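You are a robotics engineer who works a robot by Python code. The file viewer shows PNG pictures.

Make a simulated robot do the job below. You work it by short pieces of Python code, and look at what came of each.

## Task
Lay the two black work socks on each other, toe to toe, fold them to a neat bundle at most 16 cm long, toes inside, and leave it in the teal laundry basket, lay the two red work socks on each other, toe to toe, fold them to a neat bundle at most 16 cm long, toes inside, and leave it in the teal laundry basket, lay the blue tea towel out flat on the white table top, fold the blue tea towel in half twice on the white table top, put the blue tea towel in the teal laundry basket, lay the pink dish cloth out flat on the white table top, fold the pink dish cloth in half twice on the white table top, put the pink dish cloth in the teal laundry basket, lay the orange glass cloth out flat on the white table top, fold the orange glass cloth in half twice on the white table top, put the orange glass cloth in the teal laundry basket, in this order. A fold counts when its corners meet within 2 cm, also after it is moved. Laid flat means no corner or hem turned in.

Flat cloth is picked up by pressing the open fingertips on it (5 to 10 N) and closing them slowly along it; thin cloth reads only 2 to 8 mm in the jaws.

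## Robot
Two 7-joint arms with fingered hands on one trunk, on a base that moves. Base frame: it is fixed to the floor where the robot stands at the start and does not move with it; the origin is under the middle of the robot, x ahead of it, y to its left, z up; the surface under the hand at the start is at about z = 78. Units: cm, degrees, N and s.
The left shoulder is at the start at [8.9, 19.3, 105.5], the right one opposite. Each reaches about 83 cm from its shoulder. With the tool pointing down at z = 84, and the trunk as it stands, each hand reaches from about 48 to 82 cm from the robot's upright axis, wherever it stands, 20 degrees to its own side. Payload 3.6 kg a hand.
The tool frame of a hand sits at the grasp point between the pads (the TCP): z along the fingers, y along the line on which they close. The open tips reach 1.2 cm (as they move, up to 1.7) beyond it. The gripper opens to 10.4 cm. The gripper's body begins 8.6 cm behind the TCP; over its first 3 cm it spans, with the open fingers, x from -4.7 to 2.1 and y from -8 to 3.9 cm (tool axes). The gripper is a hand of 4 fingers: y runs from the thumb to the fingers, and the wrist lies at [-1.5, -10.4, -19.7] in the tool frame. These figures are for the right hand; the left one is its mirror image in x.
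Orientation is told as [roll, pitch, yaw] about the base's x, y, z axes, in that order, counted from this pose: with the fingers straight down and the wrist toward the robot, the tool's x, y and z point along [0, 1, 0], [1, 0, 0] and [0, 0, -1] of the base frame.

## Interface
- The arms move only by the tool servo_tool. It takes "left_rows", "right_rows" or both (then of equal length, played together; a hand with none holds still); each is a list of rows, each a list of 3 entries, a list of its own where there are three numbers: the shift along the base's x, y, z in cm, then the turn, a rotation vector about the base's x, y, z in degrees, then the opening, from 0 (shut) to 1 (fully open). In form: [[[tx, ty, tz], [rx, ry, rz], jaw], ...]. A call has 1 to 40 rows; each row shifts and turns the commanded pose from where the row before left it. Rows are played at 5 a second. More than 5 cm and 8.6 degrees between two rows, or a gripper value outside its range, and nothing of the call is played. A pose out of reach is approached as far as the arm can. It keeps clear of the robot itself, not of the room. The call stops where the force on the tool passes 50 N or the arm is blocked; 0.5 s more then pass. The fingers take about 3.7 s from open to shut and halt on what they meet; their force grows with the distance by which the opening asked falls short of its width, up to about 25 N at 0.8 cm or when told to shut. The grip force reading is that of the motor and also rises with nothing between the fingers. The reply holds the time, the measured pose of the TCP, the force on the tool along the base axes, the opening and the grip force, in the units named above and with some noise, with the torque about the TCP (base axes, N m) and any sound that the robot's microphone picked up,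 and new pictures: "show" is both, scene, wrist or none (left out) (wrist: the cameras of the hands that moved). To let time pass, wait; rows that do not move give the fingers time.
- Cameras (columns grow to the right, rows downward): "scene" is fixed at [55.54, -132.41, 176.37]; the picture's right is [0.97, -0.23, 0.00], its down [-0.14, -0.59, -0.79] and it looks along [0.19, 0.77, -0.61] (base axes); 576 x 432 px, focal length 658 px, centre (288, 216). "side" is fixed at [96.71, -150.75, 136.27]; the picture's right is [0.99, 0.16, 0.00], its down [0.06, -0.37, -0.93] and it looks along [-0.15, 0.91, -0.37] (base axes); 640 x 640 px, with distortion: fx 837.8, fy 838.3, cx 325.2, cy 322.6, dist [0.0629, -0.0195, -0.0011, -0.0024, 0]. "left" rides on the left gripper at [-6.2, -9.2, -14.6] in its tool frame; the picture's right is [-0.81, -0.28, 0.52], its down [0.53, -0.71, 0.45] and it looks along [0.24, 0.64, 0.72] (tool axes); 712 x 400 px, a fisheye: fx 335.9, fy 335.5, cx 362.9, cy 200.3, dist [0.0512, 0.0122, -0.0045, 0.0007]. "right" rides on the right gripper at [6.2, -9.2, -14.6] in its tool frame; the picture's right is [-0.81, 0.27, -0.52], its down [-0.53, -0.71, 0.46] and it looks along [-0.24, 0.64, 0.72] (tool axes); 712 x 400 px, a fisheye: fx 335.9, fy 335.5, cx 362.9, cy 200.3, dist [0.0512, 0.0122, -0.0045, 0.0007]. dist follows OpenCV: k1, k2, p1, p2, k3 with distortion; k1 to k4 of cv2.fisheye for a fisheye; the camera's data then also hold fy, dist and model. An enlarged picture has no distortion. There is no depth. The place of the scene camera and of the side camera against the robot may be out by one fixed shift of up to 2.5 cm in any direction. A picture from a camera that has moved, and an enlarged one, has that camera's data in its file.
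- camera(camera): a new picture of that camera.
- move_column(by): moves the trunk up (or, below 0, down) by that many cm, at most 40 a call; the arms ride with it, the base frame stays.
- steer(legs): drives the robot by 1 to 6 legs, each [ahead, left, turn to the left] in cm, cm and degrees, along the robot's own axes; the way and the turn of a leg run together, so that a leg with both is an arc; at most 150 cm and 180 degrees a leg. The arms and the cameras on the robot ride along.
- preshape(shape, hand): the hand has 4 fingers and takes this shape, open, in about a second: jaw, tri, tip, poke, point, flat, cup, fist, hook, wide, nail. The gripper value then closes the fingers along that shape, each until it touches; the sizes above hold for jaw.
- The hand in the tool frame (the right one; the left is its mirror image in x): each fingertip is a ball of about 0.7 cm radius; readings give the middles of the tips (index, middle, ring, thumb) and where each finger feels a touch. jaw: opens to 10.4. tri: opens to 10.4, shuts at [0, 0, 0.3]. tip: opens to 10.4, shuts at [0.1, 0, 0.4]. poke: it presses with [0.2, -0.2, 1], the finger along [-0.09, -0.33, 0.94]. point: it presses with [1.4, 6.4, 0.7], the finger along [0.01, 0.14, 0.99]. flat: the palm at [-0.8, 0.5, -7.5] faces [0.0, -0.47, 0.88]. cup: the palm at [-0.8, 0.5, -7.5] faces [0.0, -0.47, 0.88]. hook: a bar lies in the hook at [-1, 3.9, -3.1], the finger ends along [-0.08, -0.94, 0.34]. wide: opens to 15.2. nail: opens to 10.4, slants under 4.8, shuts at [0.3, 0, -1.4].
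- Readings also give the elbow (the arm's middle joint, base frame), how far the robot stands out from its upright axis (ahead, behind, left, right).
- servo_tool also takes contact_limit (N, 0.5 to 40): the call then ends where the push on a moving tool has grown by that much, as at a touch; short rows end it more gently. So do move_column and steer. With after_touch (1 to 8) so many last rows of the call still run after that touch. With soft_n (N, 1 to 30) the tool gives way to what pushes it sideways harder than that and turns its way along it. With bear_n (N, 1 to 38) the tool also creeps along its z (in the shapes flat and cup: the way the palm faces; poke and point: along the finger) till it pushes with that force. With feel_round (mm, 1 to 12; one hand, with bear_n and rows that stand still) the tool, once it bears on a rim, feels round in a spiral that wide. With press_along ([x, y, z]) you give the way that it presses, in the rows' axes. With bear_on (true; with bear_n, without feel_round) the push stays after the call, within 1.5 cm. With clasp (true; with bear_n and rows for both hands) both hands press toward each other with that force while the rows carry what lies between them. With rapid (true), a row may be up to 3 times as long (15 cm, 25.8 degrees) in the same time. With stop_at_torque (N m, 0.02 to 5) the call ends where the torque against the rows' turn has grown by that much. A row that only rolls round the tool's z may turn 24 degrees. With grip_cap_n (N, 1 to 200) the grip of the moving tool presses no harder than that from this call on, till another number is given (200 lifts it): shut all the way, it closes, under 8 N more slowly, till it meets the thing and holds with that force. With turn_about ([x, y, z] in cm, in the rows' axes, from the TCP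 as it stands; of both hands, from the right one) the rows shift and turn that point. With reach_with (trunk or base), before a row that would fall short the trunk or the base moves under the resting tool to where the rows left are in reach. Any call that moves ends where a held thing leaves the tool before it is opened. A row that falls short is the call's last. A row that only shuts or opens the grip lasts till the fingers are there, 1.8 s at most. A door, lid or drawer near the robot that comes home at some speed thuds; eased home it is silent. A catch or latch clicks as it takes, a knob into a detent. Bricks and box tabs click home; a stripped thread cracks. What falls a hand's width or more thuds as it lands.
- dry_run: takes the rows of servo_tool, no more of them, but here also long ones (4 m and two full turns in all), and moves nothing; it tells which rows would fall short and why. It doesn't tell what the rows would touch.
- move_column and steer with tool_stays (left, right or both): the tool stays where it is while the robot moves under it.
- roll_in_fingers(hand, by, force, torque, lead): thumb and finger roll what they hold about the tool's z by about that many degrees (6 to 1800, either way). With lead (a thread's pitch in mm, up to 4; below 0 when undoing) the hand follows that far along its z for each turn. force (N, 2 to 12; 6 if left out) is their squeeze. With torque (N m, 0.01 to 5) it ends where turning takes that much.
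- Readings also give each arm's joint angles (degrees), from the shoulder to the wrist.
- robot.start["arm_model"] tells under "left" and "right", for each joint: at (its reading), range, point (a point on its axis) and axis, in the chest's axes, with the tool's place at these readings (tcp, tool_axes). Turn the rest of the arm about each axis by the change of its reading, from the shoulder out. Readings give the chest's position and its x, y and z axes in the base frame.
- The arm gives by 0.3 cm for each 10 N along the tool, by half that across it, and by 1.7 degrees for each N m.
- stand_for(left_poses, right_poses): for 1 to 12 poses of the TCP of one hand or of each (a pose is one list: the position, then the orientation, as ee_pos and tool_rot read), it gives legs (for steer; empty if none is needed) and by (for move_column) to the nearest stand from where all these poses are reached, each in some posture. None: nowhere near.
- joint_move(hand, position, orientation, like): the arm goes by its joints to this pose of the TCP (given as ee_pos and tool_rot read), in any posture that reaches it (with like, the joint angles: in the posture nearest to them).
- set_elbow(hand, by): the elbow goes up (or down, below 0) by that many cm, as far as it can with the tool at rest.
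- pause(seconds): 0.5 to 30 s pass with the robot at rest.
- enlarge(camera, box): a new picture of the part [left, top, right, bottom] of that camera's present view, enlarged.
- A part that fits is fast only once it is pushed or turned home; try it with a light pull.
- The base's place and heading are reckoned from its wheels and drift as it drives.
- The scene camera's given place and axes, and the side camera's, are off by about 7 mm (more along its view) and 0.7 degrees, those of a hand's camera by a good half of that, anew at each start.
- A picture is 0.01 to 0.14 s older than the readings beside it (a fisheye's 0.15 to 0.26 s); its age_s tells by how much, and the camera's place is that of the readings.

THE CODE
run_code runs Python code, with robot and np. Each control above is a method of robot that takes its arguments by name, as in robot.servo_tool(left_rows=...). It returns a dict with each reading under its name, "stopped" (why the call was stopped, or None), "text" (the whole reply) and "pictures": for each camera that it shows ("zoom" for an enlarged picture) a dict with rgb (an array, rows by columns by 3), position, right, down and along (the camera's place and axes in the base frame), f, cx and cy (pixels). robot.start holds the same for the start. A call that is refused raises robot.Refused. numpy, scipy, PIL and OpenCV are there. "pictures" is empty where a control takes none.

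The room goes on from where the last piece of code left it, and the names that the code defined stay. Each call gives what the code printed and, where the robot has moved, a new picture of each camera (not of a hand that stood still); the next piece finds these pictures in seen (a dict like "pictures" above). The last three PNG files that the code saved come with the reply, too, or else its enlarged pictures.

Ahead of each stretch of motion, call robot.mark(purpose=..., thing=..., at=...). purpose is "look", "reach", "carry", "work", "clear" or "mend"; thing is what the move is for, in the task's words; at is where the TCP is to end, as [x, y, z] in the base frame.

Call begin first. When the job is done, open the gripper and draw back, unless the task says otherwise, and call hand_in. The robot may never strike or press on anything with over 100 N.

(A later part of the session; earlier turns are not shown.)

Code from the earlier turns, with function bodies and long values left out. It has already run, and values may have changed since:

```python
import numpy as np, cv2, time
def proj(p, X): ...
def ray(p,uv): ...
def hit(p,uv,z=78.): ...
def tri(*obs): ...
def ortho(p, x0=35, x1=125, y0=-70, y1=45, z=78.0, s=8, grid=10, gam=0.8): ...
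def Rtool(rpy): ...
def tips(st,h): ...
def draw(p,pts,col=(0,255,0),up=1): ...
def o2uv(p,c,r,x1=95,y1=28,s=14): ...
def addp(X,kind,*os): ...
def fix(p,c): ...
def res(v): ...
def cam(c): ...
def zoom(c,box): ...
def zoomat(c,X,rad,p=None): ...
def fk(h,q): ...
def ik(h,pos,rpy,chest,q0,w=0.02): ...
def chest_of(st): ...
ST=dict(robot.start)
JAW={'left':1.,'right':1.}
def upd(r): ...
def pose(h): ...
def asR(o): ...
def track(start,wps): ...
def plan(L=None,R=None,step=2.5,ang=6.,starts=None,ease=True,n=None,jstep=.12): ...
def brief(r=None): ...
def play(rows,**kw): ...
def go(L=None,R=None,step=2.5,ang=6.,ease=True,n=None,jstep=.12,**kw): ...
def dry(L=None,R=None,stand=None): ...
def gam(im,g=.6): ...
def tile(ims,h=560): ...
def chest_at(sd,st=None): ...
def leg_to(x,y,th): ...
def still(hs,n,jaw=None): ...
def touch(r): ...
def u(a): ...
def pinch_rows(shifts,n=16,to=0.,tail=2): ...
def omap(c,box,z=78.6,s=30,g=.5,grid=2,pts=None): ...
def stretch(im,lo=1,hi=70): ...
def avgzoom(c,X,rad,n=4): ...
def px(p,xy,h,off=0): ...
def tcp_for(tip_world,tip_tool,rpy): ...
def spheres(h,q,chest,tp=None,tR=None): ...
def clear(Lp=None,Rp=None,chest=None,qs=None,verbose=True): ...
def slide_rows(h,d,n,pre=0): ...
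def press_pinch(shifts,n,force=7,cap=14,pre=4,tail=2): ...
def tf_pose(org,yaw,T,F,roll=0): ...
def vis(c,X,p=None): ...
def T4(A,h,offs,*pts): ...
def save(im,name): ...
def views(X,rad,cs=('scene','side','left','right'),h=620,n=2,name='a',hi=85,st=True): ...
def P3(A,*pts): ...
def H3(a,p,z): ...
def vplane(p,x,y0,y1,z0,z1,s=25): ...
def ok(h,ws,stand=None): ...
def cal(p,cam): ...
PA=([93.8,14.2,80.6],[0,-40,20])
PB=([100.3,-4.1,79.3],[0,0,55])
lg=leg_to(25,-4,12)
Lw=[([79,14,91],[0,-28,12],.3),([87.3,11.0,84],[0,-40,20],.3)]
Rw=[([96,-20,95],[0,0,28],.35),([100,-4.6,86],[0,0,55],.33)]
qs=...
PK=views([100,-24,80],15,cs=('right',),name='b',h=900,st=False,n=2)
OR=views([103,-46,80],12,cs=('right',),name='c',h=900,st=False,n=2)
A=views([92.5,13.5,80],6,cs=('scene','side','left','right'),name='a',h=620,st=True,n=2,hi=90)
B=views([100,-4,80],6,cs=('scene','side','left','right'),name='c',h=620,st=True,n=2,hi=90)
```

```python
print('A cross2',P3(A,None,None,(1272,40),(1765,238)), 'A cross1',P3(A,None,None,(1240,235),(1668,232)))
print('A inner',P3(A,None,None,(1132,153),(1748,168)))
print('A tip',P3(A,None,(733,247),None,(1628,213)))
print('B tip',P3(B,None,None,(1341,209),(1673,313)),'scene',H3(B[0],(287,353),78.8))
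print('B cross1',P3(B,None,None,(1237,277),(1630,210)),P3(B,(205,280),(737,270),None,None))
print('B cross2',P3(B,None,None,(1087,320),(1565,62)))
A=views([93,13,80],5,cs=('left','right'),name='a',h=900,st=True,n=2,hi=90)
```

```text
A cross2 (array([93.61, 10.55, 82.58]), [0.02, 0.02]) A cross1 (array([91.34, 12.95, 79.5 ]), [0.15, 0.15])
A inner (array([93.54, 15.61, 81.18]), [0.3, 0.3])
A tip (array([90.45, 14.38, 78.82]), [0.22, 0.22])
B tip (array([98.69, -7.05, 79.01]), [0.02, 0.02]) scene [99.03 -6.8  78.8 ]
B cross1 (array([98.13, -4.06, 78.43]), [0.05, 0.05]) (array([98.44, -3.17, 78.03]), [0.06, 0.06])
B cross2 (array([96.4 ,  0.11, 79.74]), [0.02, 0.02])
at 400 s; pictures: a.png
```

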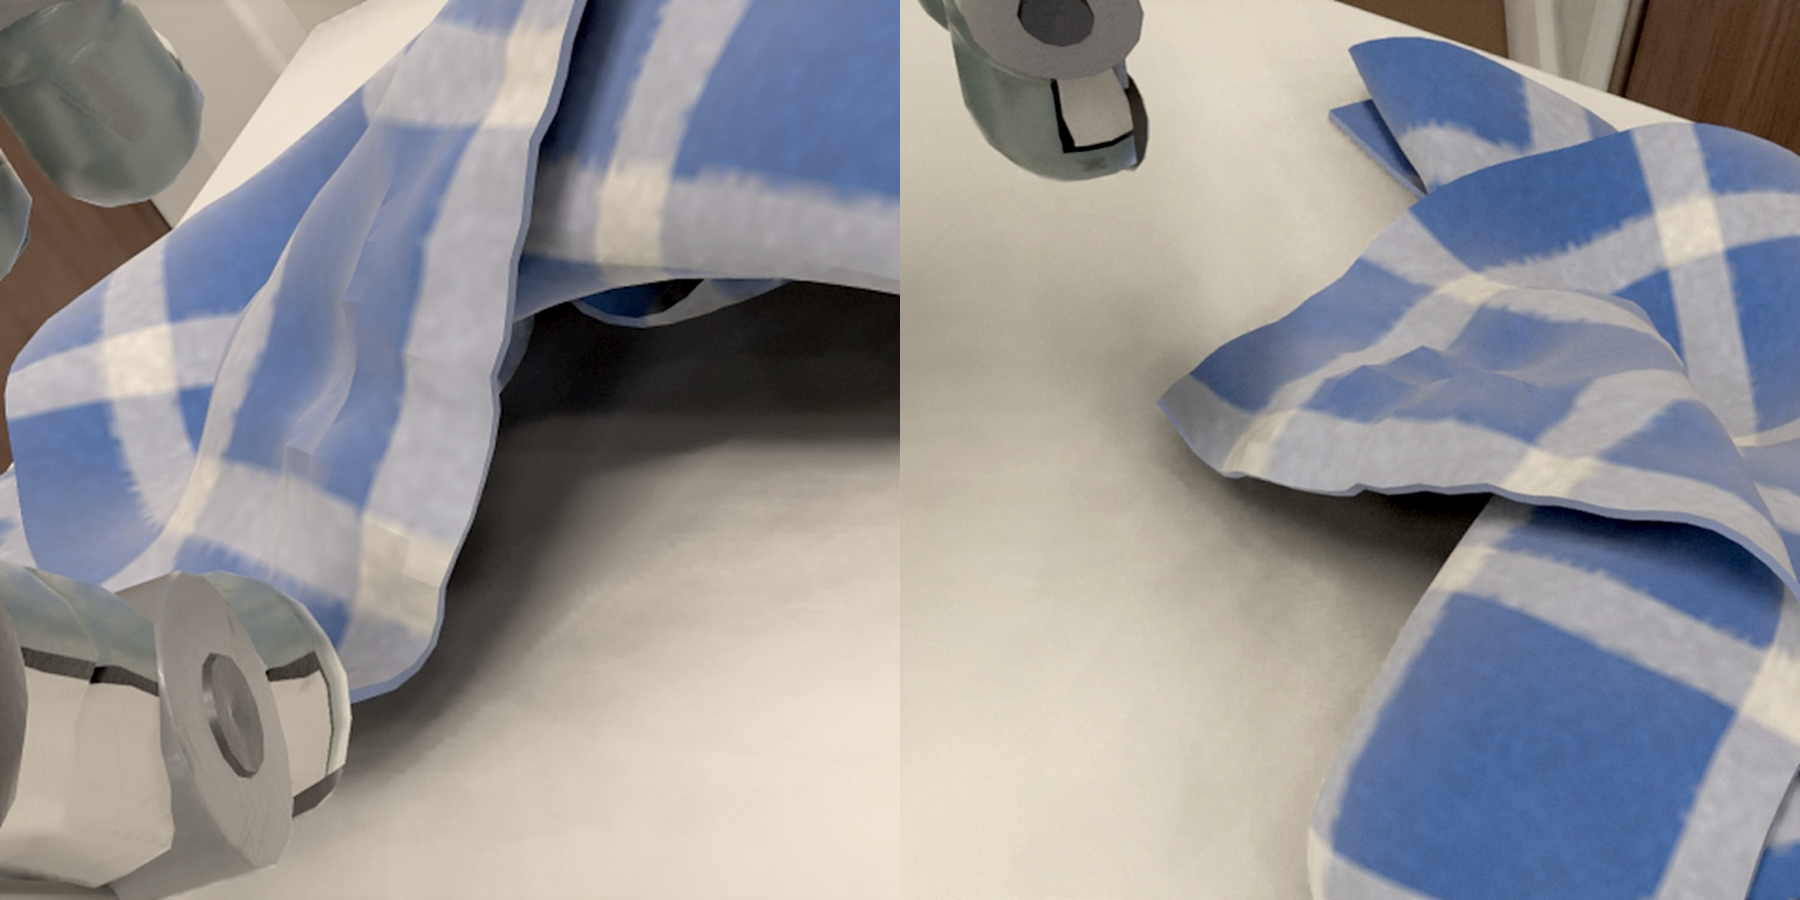

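```python
print('cross1',P3(A,(405,570),(1255,440)))
print('edge at cross1',P3(A,(443,590),(1240,475)))
print('kink',P3(A,(497,380),(1360,487)))
print('cross2',P3(A,(527,70),(1553,468)))
print('inner',P3(A,(200,490),(1470,290)))
print('tip ray',[H3(A[1],(1158,403),z) for z in (78.5,79,79.5)])
print('low',P3(A,(425,665),(1222,468)))
```

```text
cross1 (array([91.27, 12.97, 79.51]), [0.15, 0.15])
edge at cross1 (array([91.11, 12.6 , 79.27]), [0.11, 0.11])
kink (array([92.33, 11.67, 80.4 ]), [0.12, 0.12])
cross2 (array([94.18, 10.65, 82.33]), [0.15, 0.15])
inner (array([93.97, 16.7 , 79.61]), [0.13, 0.13])
tip ray [array([90.23, 14.51, 78.5 ]), array([90.21, 13.99, 79.  ]), array([90.2 , 13.47, 79.5 ])]
low (array([90.95, 13.16, 78.73]), [0.14, 0.14])
at 400 s; pictures: none, as the robot has not moved
```

```python
def thumb_pose(T,rpy,w):
    """TCP pose that puts the thumb tip centre at T with opening w"""
    return (np.array(T,float)-Rtool(rpy)@np.array([0,-(w/2+.75),.28]),list(rpy),w/10.45)
ra=[0,-46,35]
a0=thumb_pose((88.8,10.1,79.3),ra,4.4); a1=thumb_pose((90.3,11.3,79.05),ra,4.4); a2=thumb_pose((92.5,13.3,79.05),ra,4.4)
b0=([100.2,-3.95,83.5],[0,0,61],.29); b1=([100.25,-3.85,81.5],[0,0,62],.29); b2=([100.25,-3.85,79.4],[0,0,62],.29)
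print(dry([a0,a1,a2],[b0,b1,b2])[:300]); qs=None
for a,b in zip([a0,a1,a2],[b0,b1,b2]):
    d,Q=clear((a[0],a[1]),(b[0],b[1]),qs=qs); qs={h:Q[h][0] for h in Q}
```

```text
every row is in reach
left fingertips at the last pose, as now bent (base frame): [[95.8, 14.9, 82.7], [94.9, 16.3, 82.8], [93.7, 17.5, 83.1], [92.8, 13.6, 79.6]]
right fingertips at the last pose, as now bent (base frame): [[100.9, -1.4, 79.1], [102.4, -2.3, 79.1], [103.8, -3.0, 79.5], [99.1, -6.1,
gap (13.2, 'fingers', 'fingers') lowest (81.5, 'left', 'wrist') err 0.0 0.0
gap (10.3, 'cam', 'cam') lowest (81.5, 'left', 'wrist') err 0.0 0.0
gap (9.1, 'cam', 'cam') lowest (81.3, 'left', 'wrist') err 0.0 0.0
at 400 s; pictures: scene, side
```

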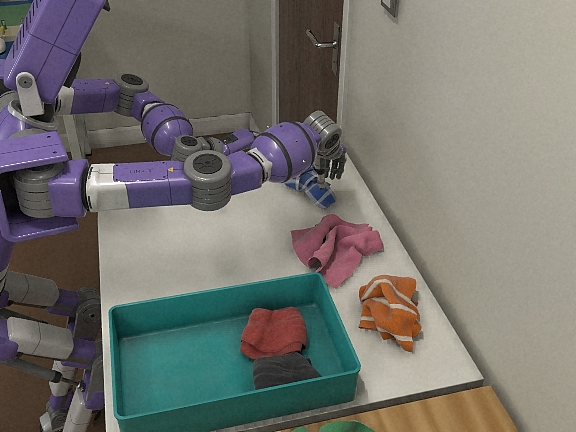

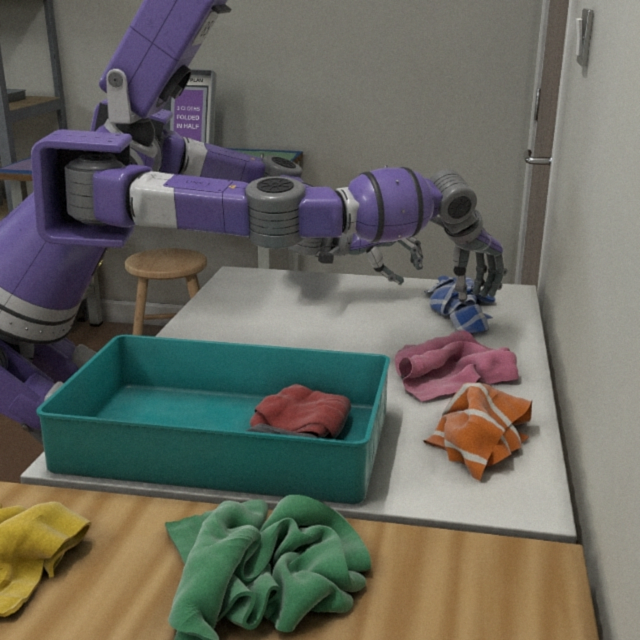

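```python
r=go(L=[a0,a1,a2],R=[b0,b1,b2],step=.6,ang=3,contact_limit=6); touch(r); print(tips(ST,'left'),tips(ST,'right'),sep='\n')
A=views([92.5,13.5,80],5,cs=('side','left','right'),name='a',h=620,st=True,n=1,hi=90)
B=views([100,-4,79.5],5,cs=('side','left','right'),name='b',h=620,st=True,n=1,hi=90)
```

```text
t=404.3 stopped=None
 L pos[94.02, 14.39, 81.41] rot[0.0, -46.0, 34.9] F[-0.1, 0.2, -0.3] w=4.25 gf=0.0 elbow[57.9, 25.2, 94.6]
 R pos[100.28, -3.91, 79.54] rot[0.2, -0.2, 61.9] F[0.5, -0.3, 2.2] w=3.1 gf=0.0 elbow[68.6, -20.1, 101.6]
   left_fingertips: [[-0.63, 2.72, 0.44], [1.07, 2.89, 0.38], [2.81, 2.96, 0.01], [0.05, -2.97, 0.28]]
   right_fingertips: [[0.61, 2.18, 0.43], [-1.13, 2.13, 0.43], [-2.69, 2.3, 0.02], [-0.02, -2.22, 0.25]]
[[96.18969076 15.13544683 83.06095457]
 [95.27849802 16.57257679 83.22492184]
 [94.10455686 17.87518237 83.53229923]
 [92.46449938 13.36583205 79.07905645]]
[[100.76808495  -1.69763518  79.11974414]
 [102.27943589  -2.56127823  79.11349591]
 [103.73621428  -3.14801143  79.51863895]
 [ 99.25164377  -5.87654885  79.28218399]]
at 404 s; pictures: scene, right, left, side, a.png, b.png
```

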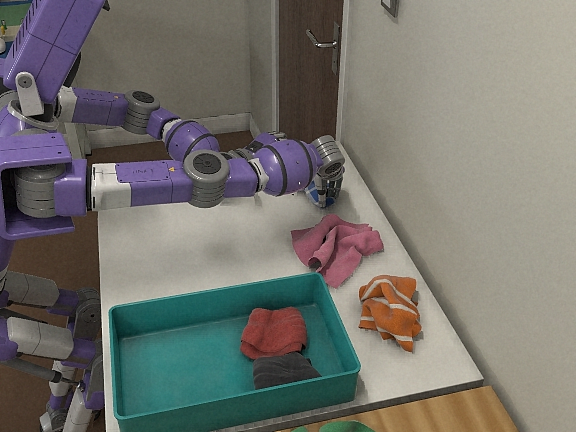

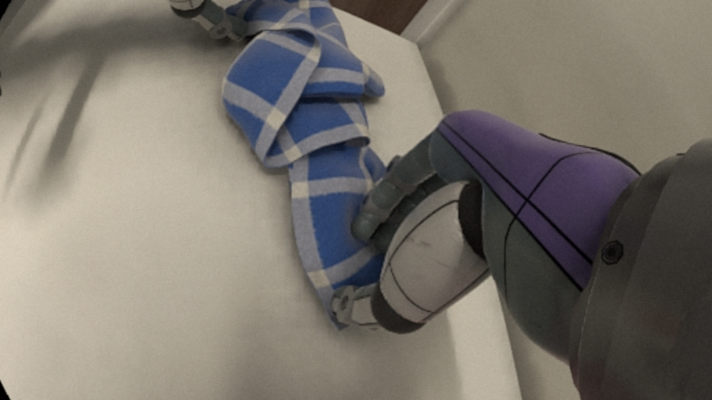

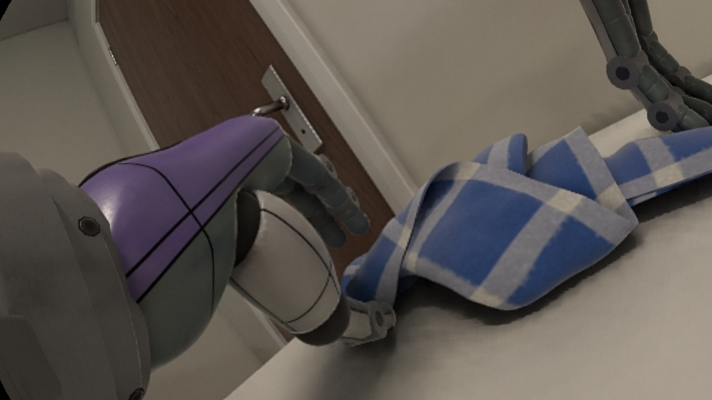

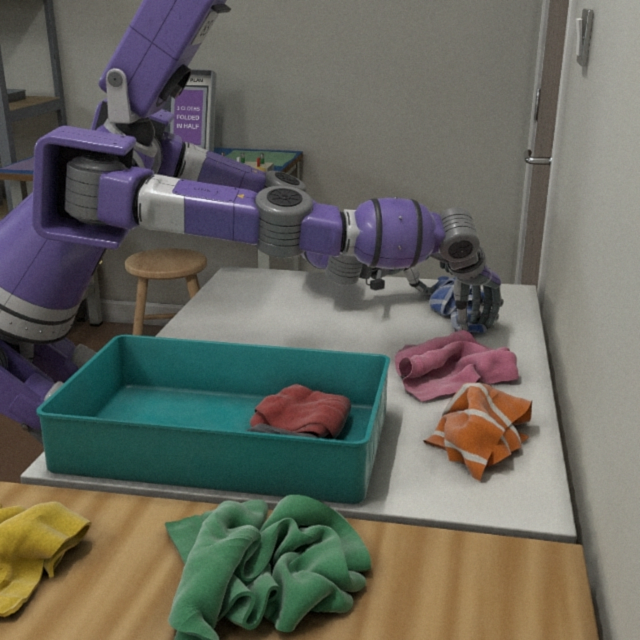

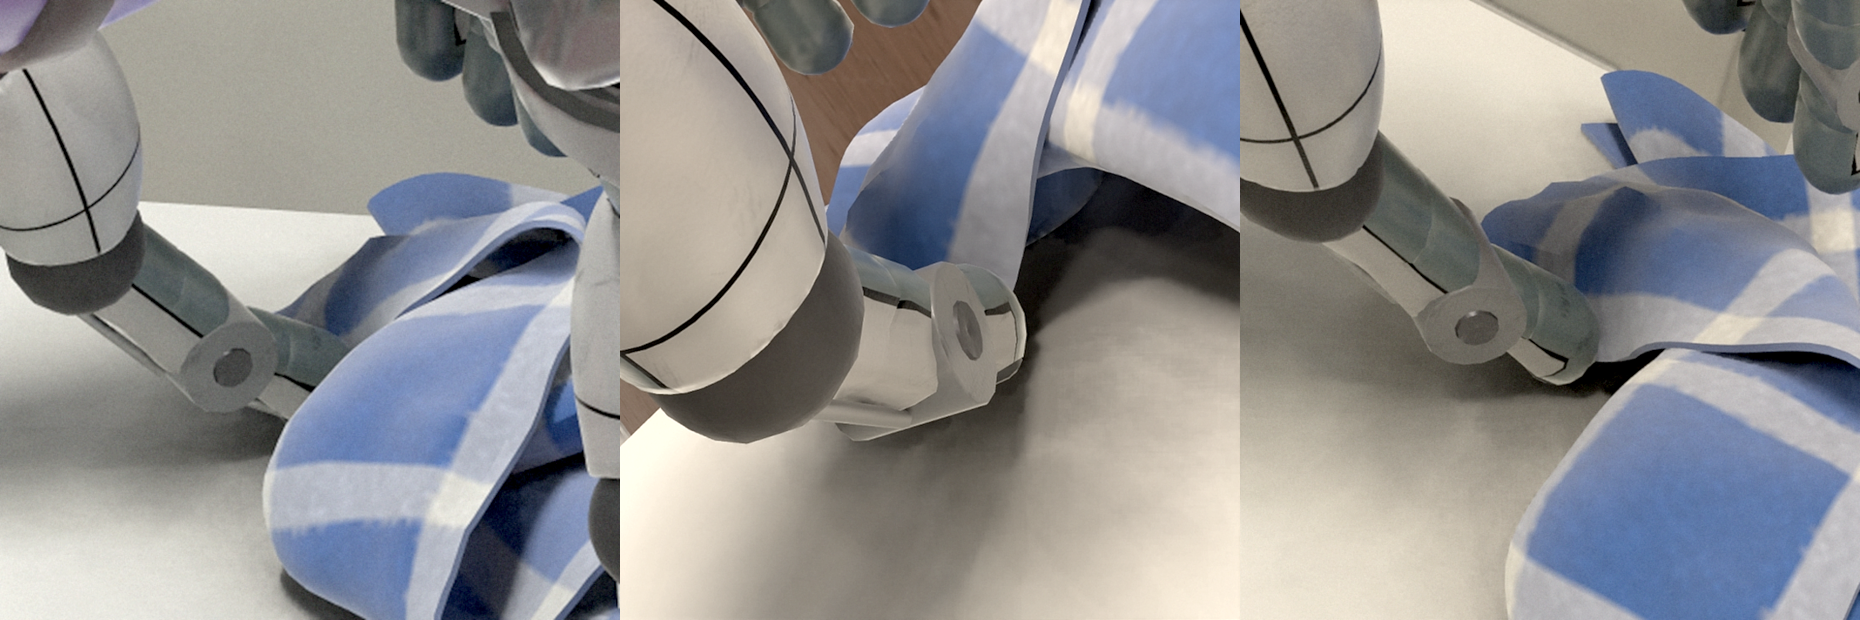

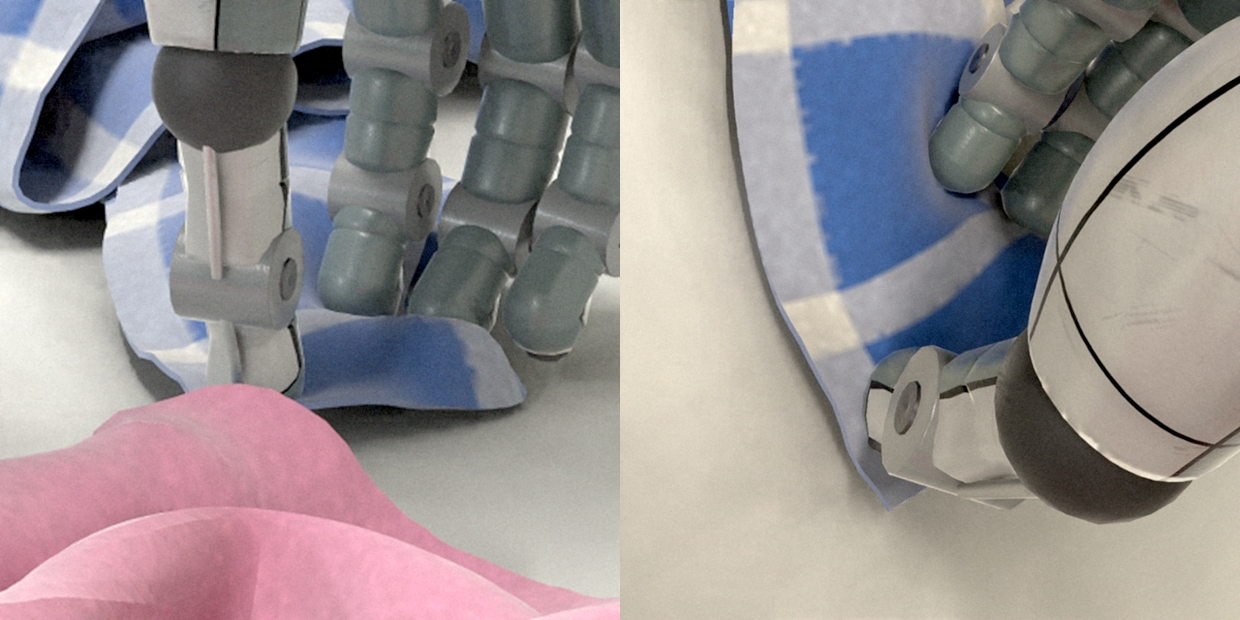

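```python
org=(92.5,13.4)
g=[tf_pose(org,35,(0,79.08),(3.9,81.8)),tf_pose(org,35,(0,79.08),(3.6,80.2)),tf_pose(org,35,(0,79.08),(2.6,79.5)),tf_pose(org,35,(0.05,79.1),(1.45,79.35))]
r=go(L=g+[(g[-1][0],g[-1][1],0.)],step=.35,ang=3,jstep=.035,ease=False,grip_cap_n=14); touch(r)
r=press_pinch({'right':u(62)*1.3},n=9,force=6,cap=14)
print(tips(ST,'left'),tips(ST,'right'),sep='\n')
A=views([93,14,80],5,cs=('side','left','right'),name='a',h=620,st=True,n=1,hi=90)
B=views([100.5,-3,79.5],5,cs=('scene','side','left','right'),name='b',h=620,st=True,n=1,hi=90)
```

```text
t=408.0 stopped=None
 L pos[92.96, 13.74, 79.52] rot[0.1, -12.6, 34.9] F[0.0, 0.3, 0.1] w=0.85 gf=14.3 elbow[58.5, 25.8, 97.0]
 R pos[100.29, -3.93, 79.55] rot[0.1, -0.2, 61.9] F[0.4, -0.7, 2.8] w=3.04 gf=0.1 elbow[68.5, -20.1, 101.6]
   left_fingertips: [[-0.56, 1.06, 0.43], [1.15, 0.89, 0.26], [2.82, 0.83, 0.01], [-0.16, -0.3, 0.07]]
   right_fingertips: [[0.61, 2.18, 0.43], [-1.13, 2.13, 0.43], [-2.69, 2.3, 0.02], [-0.02, -2.22, 0.25]]
t=410.6 stopped=None
 L pos[92.98, 13.76, 79.55] rot[0.0, -12.6, 34.9] F[0.0, 0.3, -0.1] w=0.65 gf=14.2 elbow[58.5, 25.8, 97.1]
 R pos[100.52, -3.33, 79.32] rot[-0.1, -0.3, 61.8] F[1.0, -0.5, 5.9] w=1.06 gf=4.7 elbow[68.4, -17.2, 102.1]
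   left_fingertips: [[-0.56, 1.06, 0.43], [1.15, 0.84, 0.27], [2.87, 0.55, -0.02], [-0.31, -0.27, 0.14]]
   right_fingertips: [[0.65, 0.82, 0.2], [-1.07, 0.96, 0.24], [-2.73, 0.87, 0.02], [0.13, -0.25, -0.11]]
[[94.2257572  13.9462519  79.36158763]
 [93.04267407 15.20590136 79.4697428 ]
 [91.77458311 16.4184414  79.68949712]
 [92.96630471 13.37246726 79.35447298]]
[[100.33544523  -2.29942037  79.12316209]
 [101.91759413  -2.98868792  79.08689766]
 [103.33713675  -3.85328432  79.30932027]
 [100.28685385  -3.48930716  79.42846244]]
at 411 s; pictures: scene, right, left, side, a.png, b.png
```

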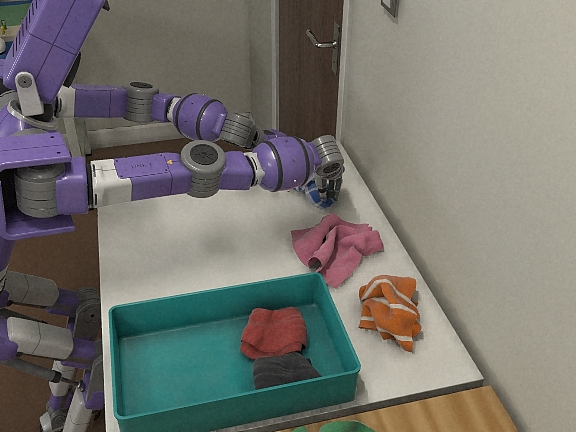

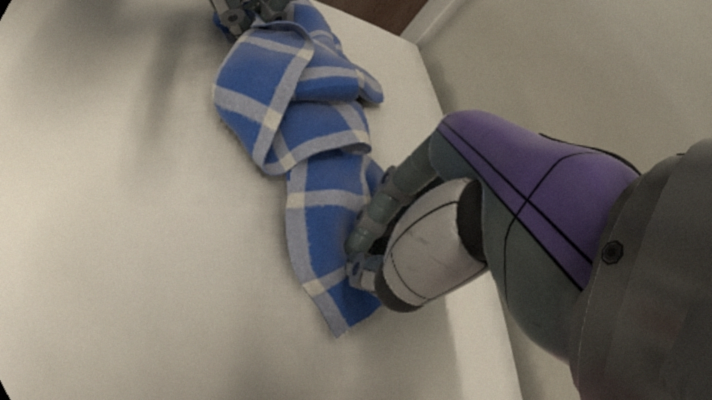

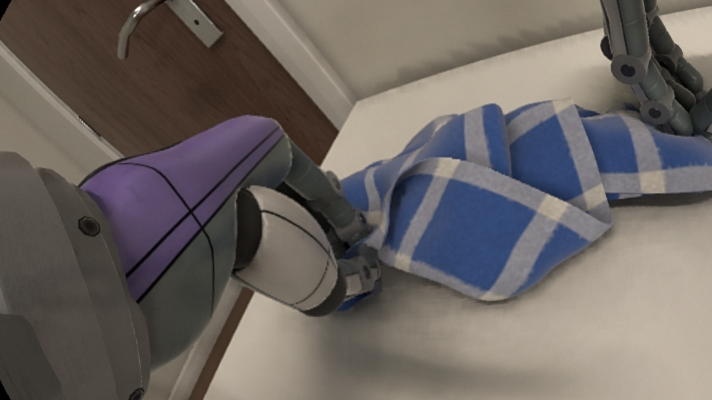

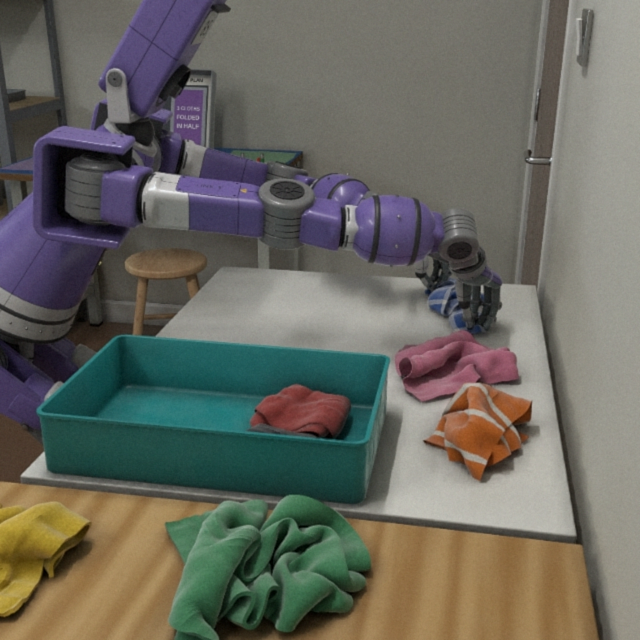

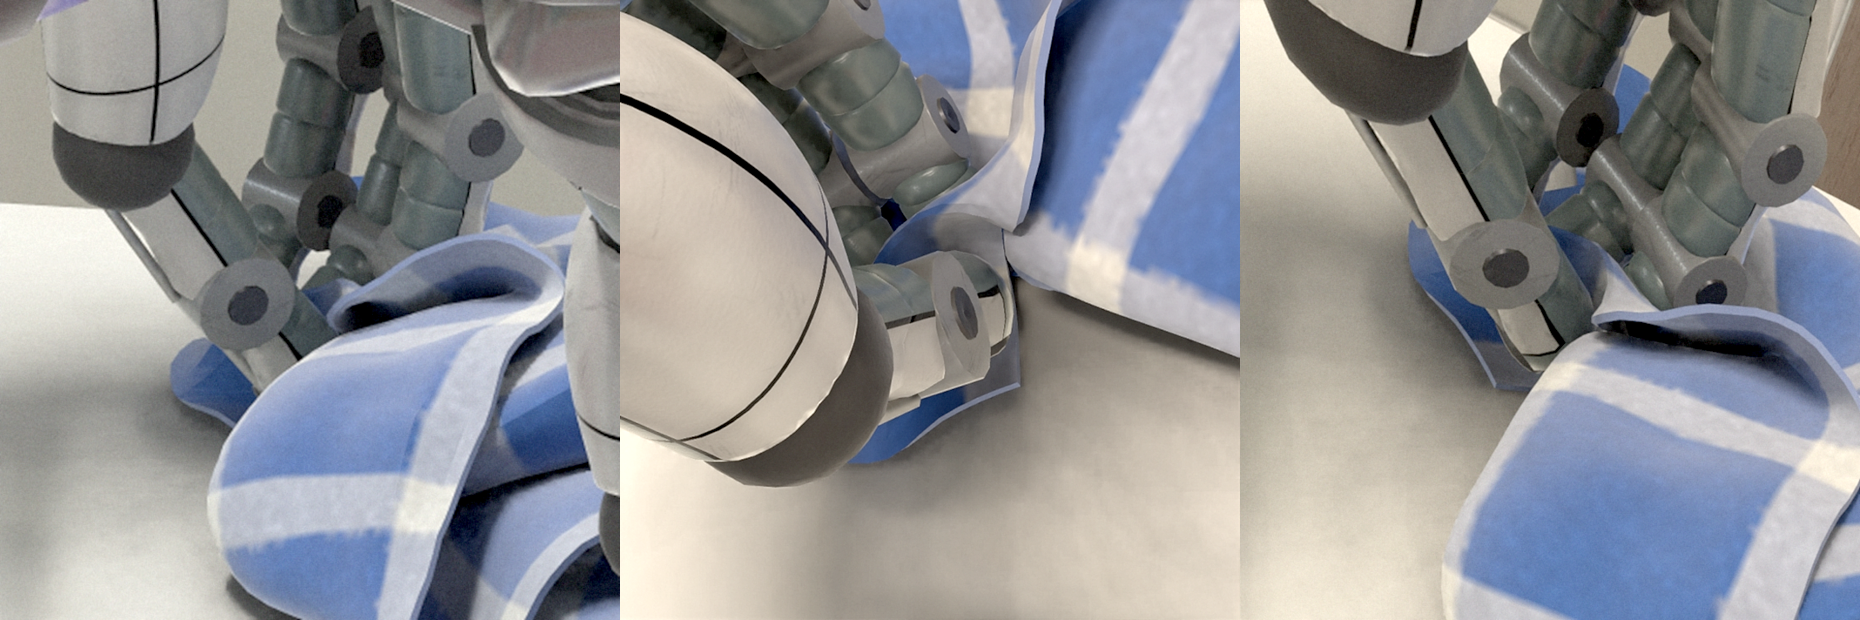

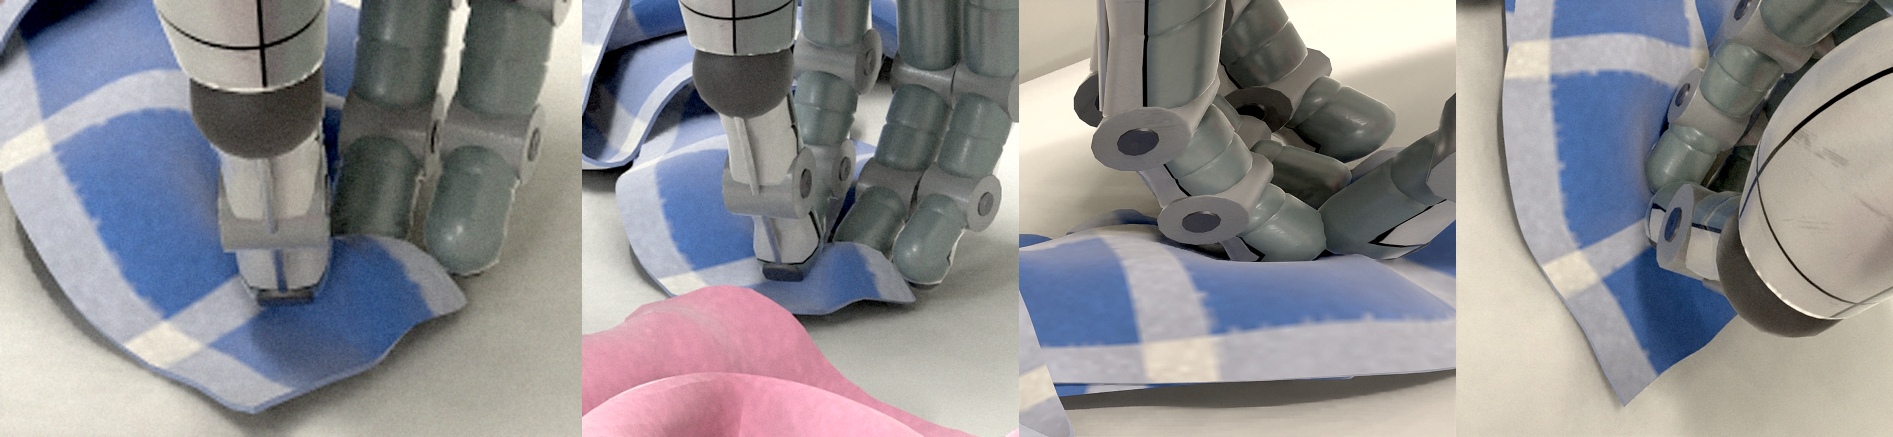

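```python
print(r['text'][:600])
print('B tip',P3(B,(253,412),None,None,(1625,403)),H3(B[3],(1625,403),78.6))
m=omap('right',(94,108,-10,4),z=78.5,s=50,grid=1,pts=[t[:2] for t in tips(ST,'right')]); save(m,'a')
```

```text
time_s: 410.6
left_ee_pos: [92.98, 13.76, 79.55]
left_tool_rot: [0.0, -12.6, 34.9]
left_ft_force: [0.0, 0.3, -0.1]
left_ft_torque: [-0.02, 0.01, -0.02]
left_grip_width: 0.65
left_finger_force: 14.2
left_shape: jaw
left_fingertips: [[-0.56, 1.06, 0.43], [1.15, 0.84, 0.27], [2.87, 0.55, -0.02], [-0.31, -0.27, 0.14]]
left_joint angles: [108.1, 11.5, -80.0, 71.3, 22.9, -84.2, 84.1]
left_elbow: [58.5, 25.8, 97.1]
right_ee_pos: [100.52, -3.33, 79.32]
right_tool_rot: [-0.1, -0.3, 61.8]
right_ft_force: [1.0, -0.5, 5.9]
right_ft_torque: [0.05, 0.02, 0.0]
right_grip_width: 1.06
right_finger_force: 4.7
r
B tip (array([98.45, -7.23, 78.88]), [0.08, 0.08]) [98.51 -7.22 78.6 ]
at 411 s; pictures: a.png
```

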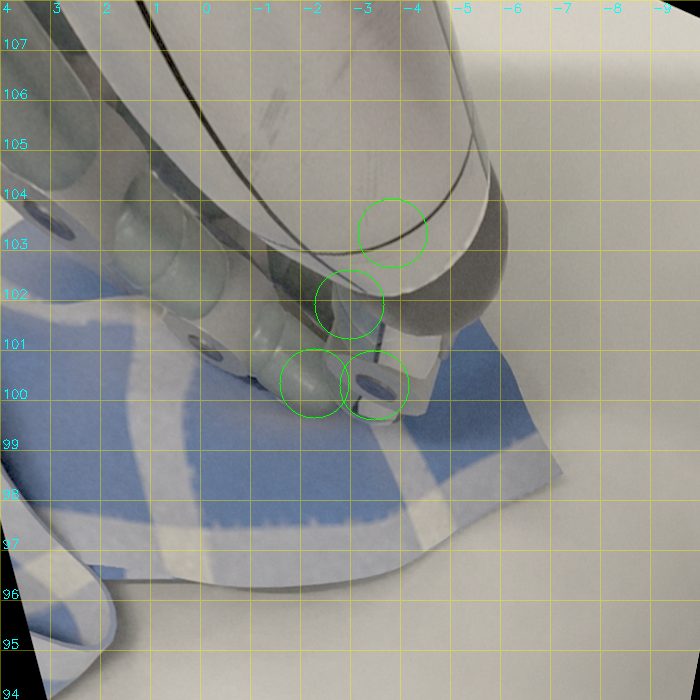

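```python
def tilt_pinch(spec,n=11,force=6,cap=14,dp=-7,pre=4,tail=3):
    """spec: {hand:(yaw,shift along yaw)}; closes while pitching the thumb down by dp"""
    rows={}
    for h,(yw,s) in spec.items():
        j0=JAW[h]; ax=u(yw+90)*dp/n; d=u(yw)*s/n
        rows[h+'_rows']=[[[round(float(x),3) for x in d],[round(float(x),3) for x in ax],round(float(j0*(1-(i+1)/n)),3)] for i in range(n)]+[[[0,0,0],[0,0,0],0.]]*tail
    if pre: play(still(list(spec),pre),bear_n=force); brief(); [print(h,tips(ST,h).round(2).tolist()) for h in spec]
    r=play(rows,bear_n=force,grip_cap_n=cap); brief(); touch(r); return r
rb=[0,-7.5,66]
b1=thumb_pose((98.95,-6.0,80.2),rb,3.4); b2=thumb_pose((98.95,-6.0,78.95),rb,3.4)
print(dry(None,[b1,b2,(b2[0]+u(66)*1.0,[0,-14,66])])[:200])
robot.mark(purpose='mend',thing='blue tea towel',at=[float(x) for x in b2[0]])
r=go(R=[([100.4,-3.5,80.5],[0,-2,63],.08),b1],step=.5,jstep=.06,ease=False)
r=go(R=[b2],step=.4,contact_limit=5)
r=tilt_pinch({'right':(66,.9)})
B=views([100.5,-3,79.5],5,cs=('scene','side','left','right'),name='b',h=620,st=True,n=1,hi=90)
```

```text
every row is in reach
right fingertips at the last pose, as now bent (base frame): [[100.2, -1.9, 79.3], [101.8, -2.4, 79.2], [103.2, -3.3, 79.5], [100.1, -3.3, 79.1]]
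t=412.8 stopped=None
 L pos[93.01, 13.78, 79.52] rot[0.0, -12.6, 34.9] F[-0.1, 0.3, 0.1] w=0.65 gf=14.2 elbow[58.5, 25.8, 97.0]
 R pos[99.98, -3.83, 80.56] rot[0.0, -7.3, 66.2] F[-0.2, -0.4, 0.4] w=3.31 gf=0.0 elbow[68.3, -23.8, 100.3]
t=414.2 stopped=None
 L pos[92.99, 13.75, 79.55] rot[0.0, -12.6, 34.9] F[-0.1, 0.4, 0.0] w=0.65 gf=13.9 elbow[58.5, 25.8, 97.0]
 R pos[99.93, -3.82, 79.67] rot[0.0, -7.3, 66.2] F[0.8, -0.7, 3.1] w=3.37 gf=0.1 elbow[68.2, -23.6, 99.9]
t=415.1 stopped=None
 L pos[92.97, 13.77, 79.54] rot[0.0, -12.6, 34.9] F[-0.1, 0.4, -0.1] w=0.65 gf=13.8 elbow[58.5, 25.8, 97.0]
 R pos[99.95, -3.82, 79.68] rot[-0.1, -7.2, 66.2] F[0.8, -0.7, 5.4] w=3.4 gf=0.1 elbow[68.2, -23.5, 99.9]
right [[100.4, -1.4, 79.63], [101.97, -2.04, 79.57], [103.45, -2.67, 79.98], [99.03, -5.97, 79.12]]
t=418.4 stopped=None
 L pos[92.96, 13.76, 79.56] rot[0.0, -12.7, 34.9] F[-0.1, 0.3, 0.0] w=0.65 gf=13.9 elbow[58.5, 25.8, 97.0]
 R pos[100.36, -2.8, 79.29] rot[0.0, -14.7, 66.0] F[-1.2, -1.3, 6.1] w=0.65 gf=14.2 elbow[67.7, -24.6, 98.2]
   left_fingertips: [[-0.56, 1.06, 0.43], [1.15, 0.84, 0.27], [2.87, 0.55, -0.02], [-0.31, -0.27, 0.14]]
   right_fingertips: [[0.59, 0.93, 0.27], [-1.08, 0.76, 0.3], [-2.73, 0.56, 0.01], [0.09, -0.3, 0.07]]
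at 418 s; pictures: scene, right, side, b.png
```

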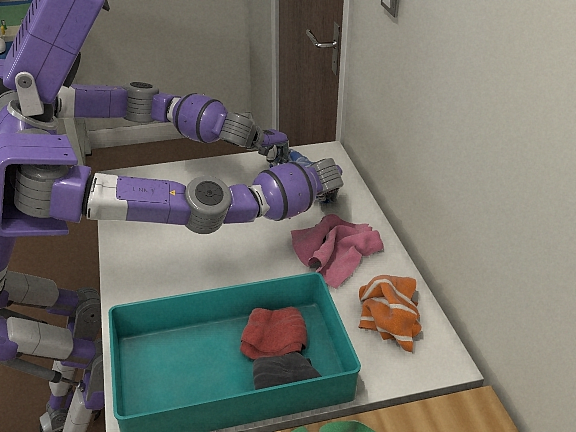

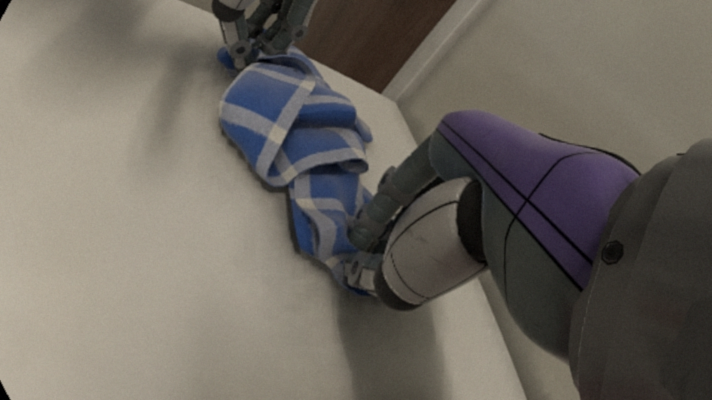

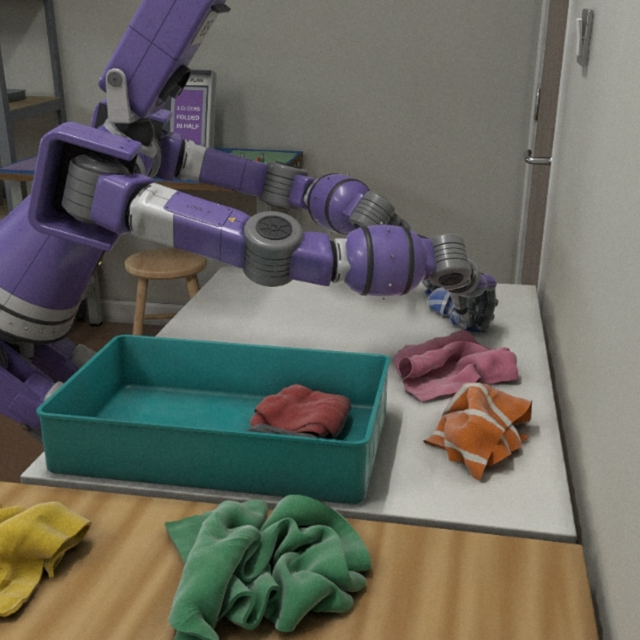

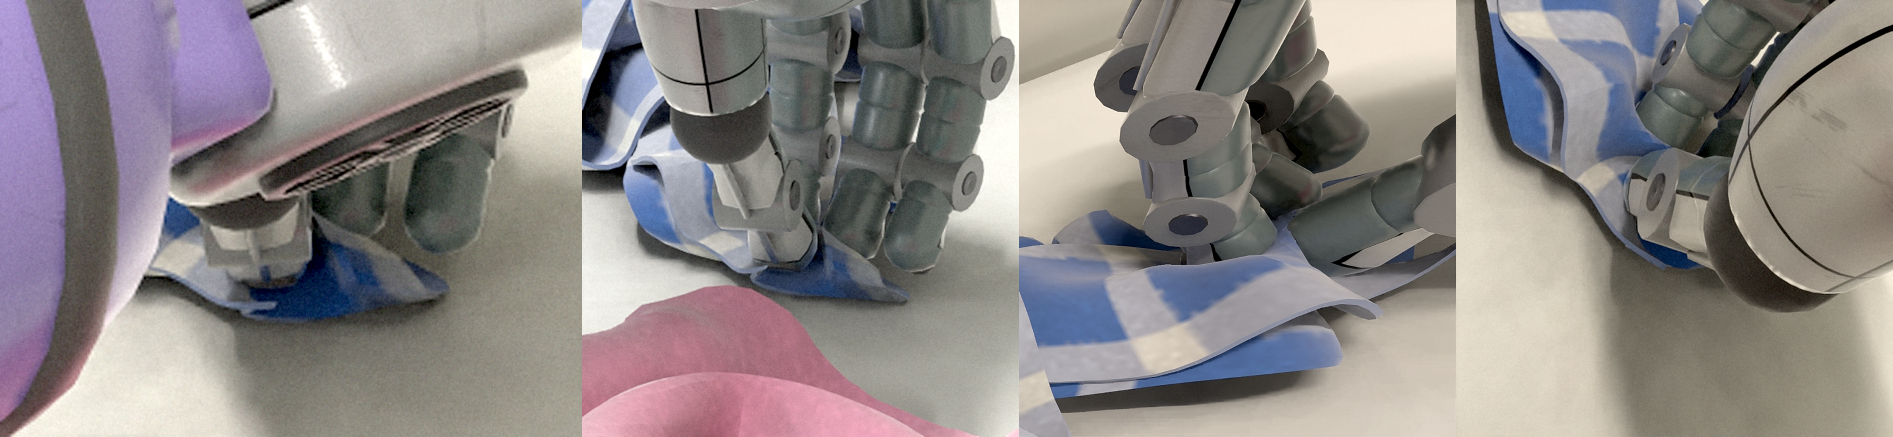

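```python
robot.mark(purpose='work',thing='blue tea towel',at=[47,-3,80])
r=go(L=[([92.8,13.8,82],[0,-13,32],0.),([91.5,13.8,89],[0,-15,20],0.)],R=[([100.1,-2.9,81.8],[0,-15,63],0.),([97,-5,89],[0,-17,45],0.)],step=1.0,ang=4); touch(r)
A=views([92,13.5,87],6,cs=('side','left','right'),name='a',h=620,st=True,n=1,hi=90)
B=views([97,-4,87],6,cs=('scene','side','left','right'),name='b',h=620,st=True,n=1,hi=90)
```

```text
t=421.5 stopped=None
 L pos[91.62, 13.83, 88.93] rot[-0.1, -14.6, 20.5] F[0.0, 0.2, -0.3] w=0.63 gf=14.0 elbow[57.3, 30.8, 100.9]
 R pos[96.98, -5.06, 88.67] rot[0.0, -16.8, 45.0] F[-0.3, -0.4, 0.5] w=0.65 gf=13.7 elbow[64.9, -35.9, 102.1]
   left_fingertips: [[-0.56, 1.06, 0.43], [1.03, 0.76, 0.29], [2.87, 0.55, -0.02], [-0.31, -0.27, 0.14]]
   right_fingertips: [[0.59, 0.93, 0.27], [-1.1, 0.73, 0.21], [-2.73, 0.56, 0.01], [0.09, -0.3, 0.07]]
at 422 s; pictures: scene, right, left, side, a.png, b.png
```

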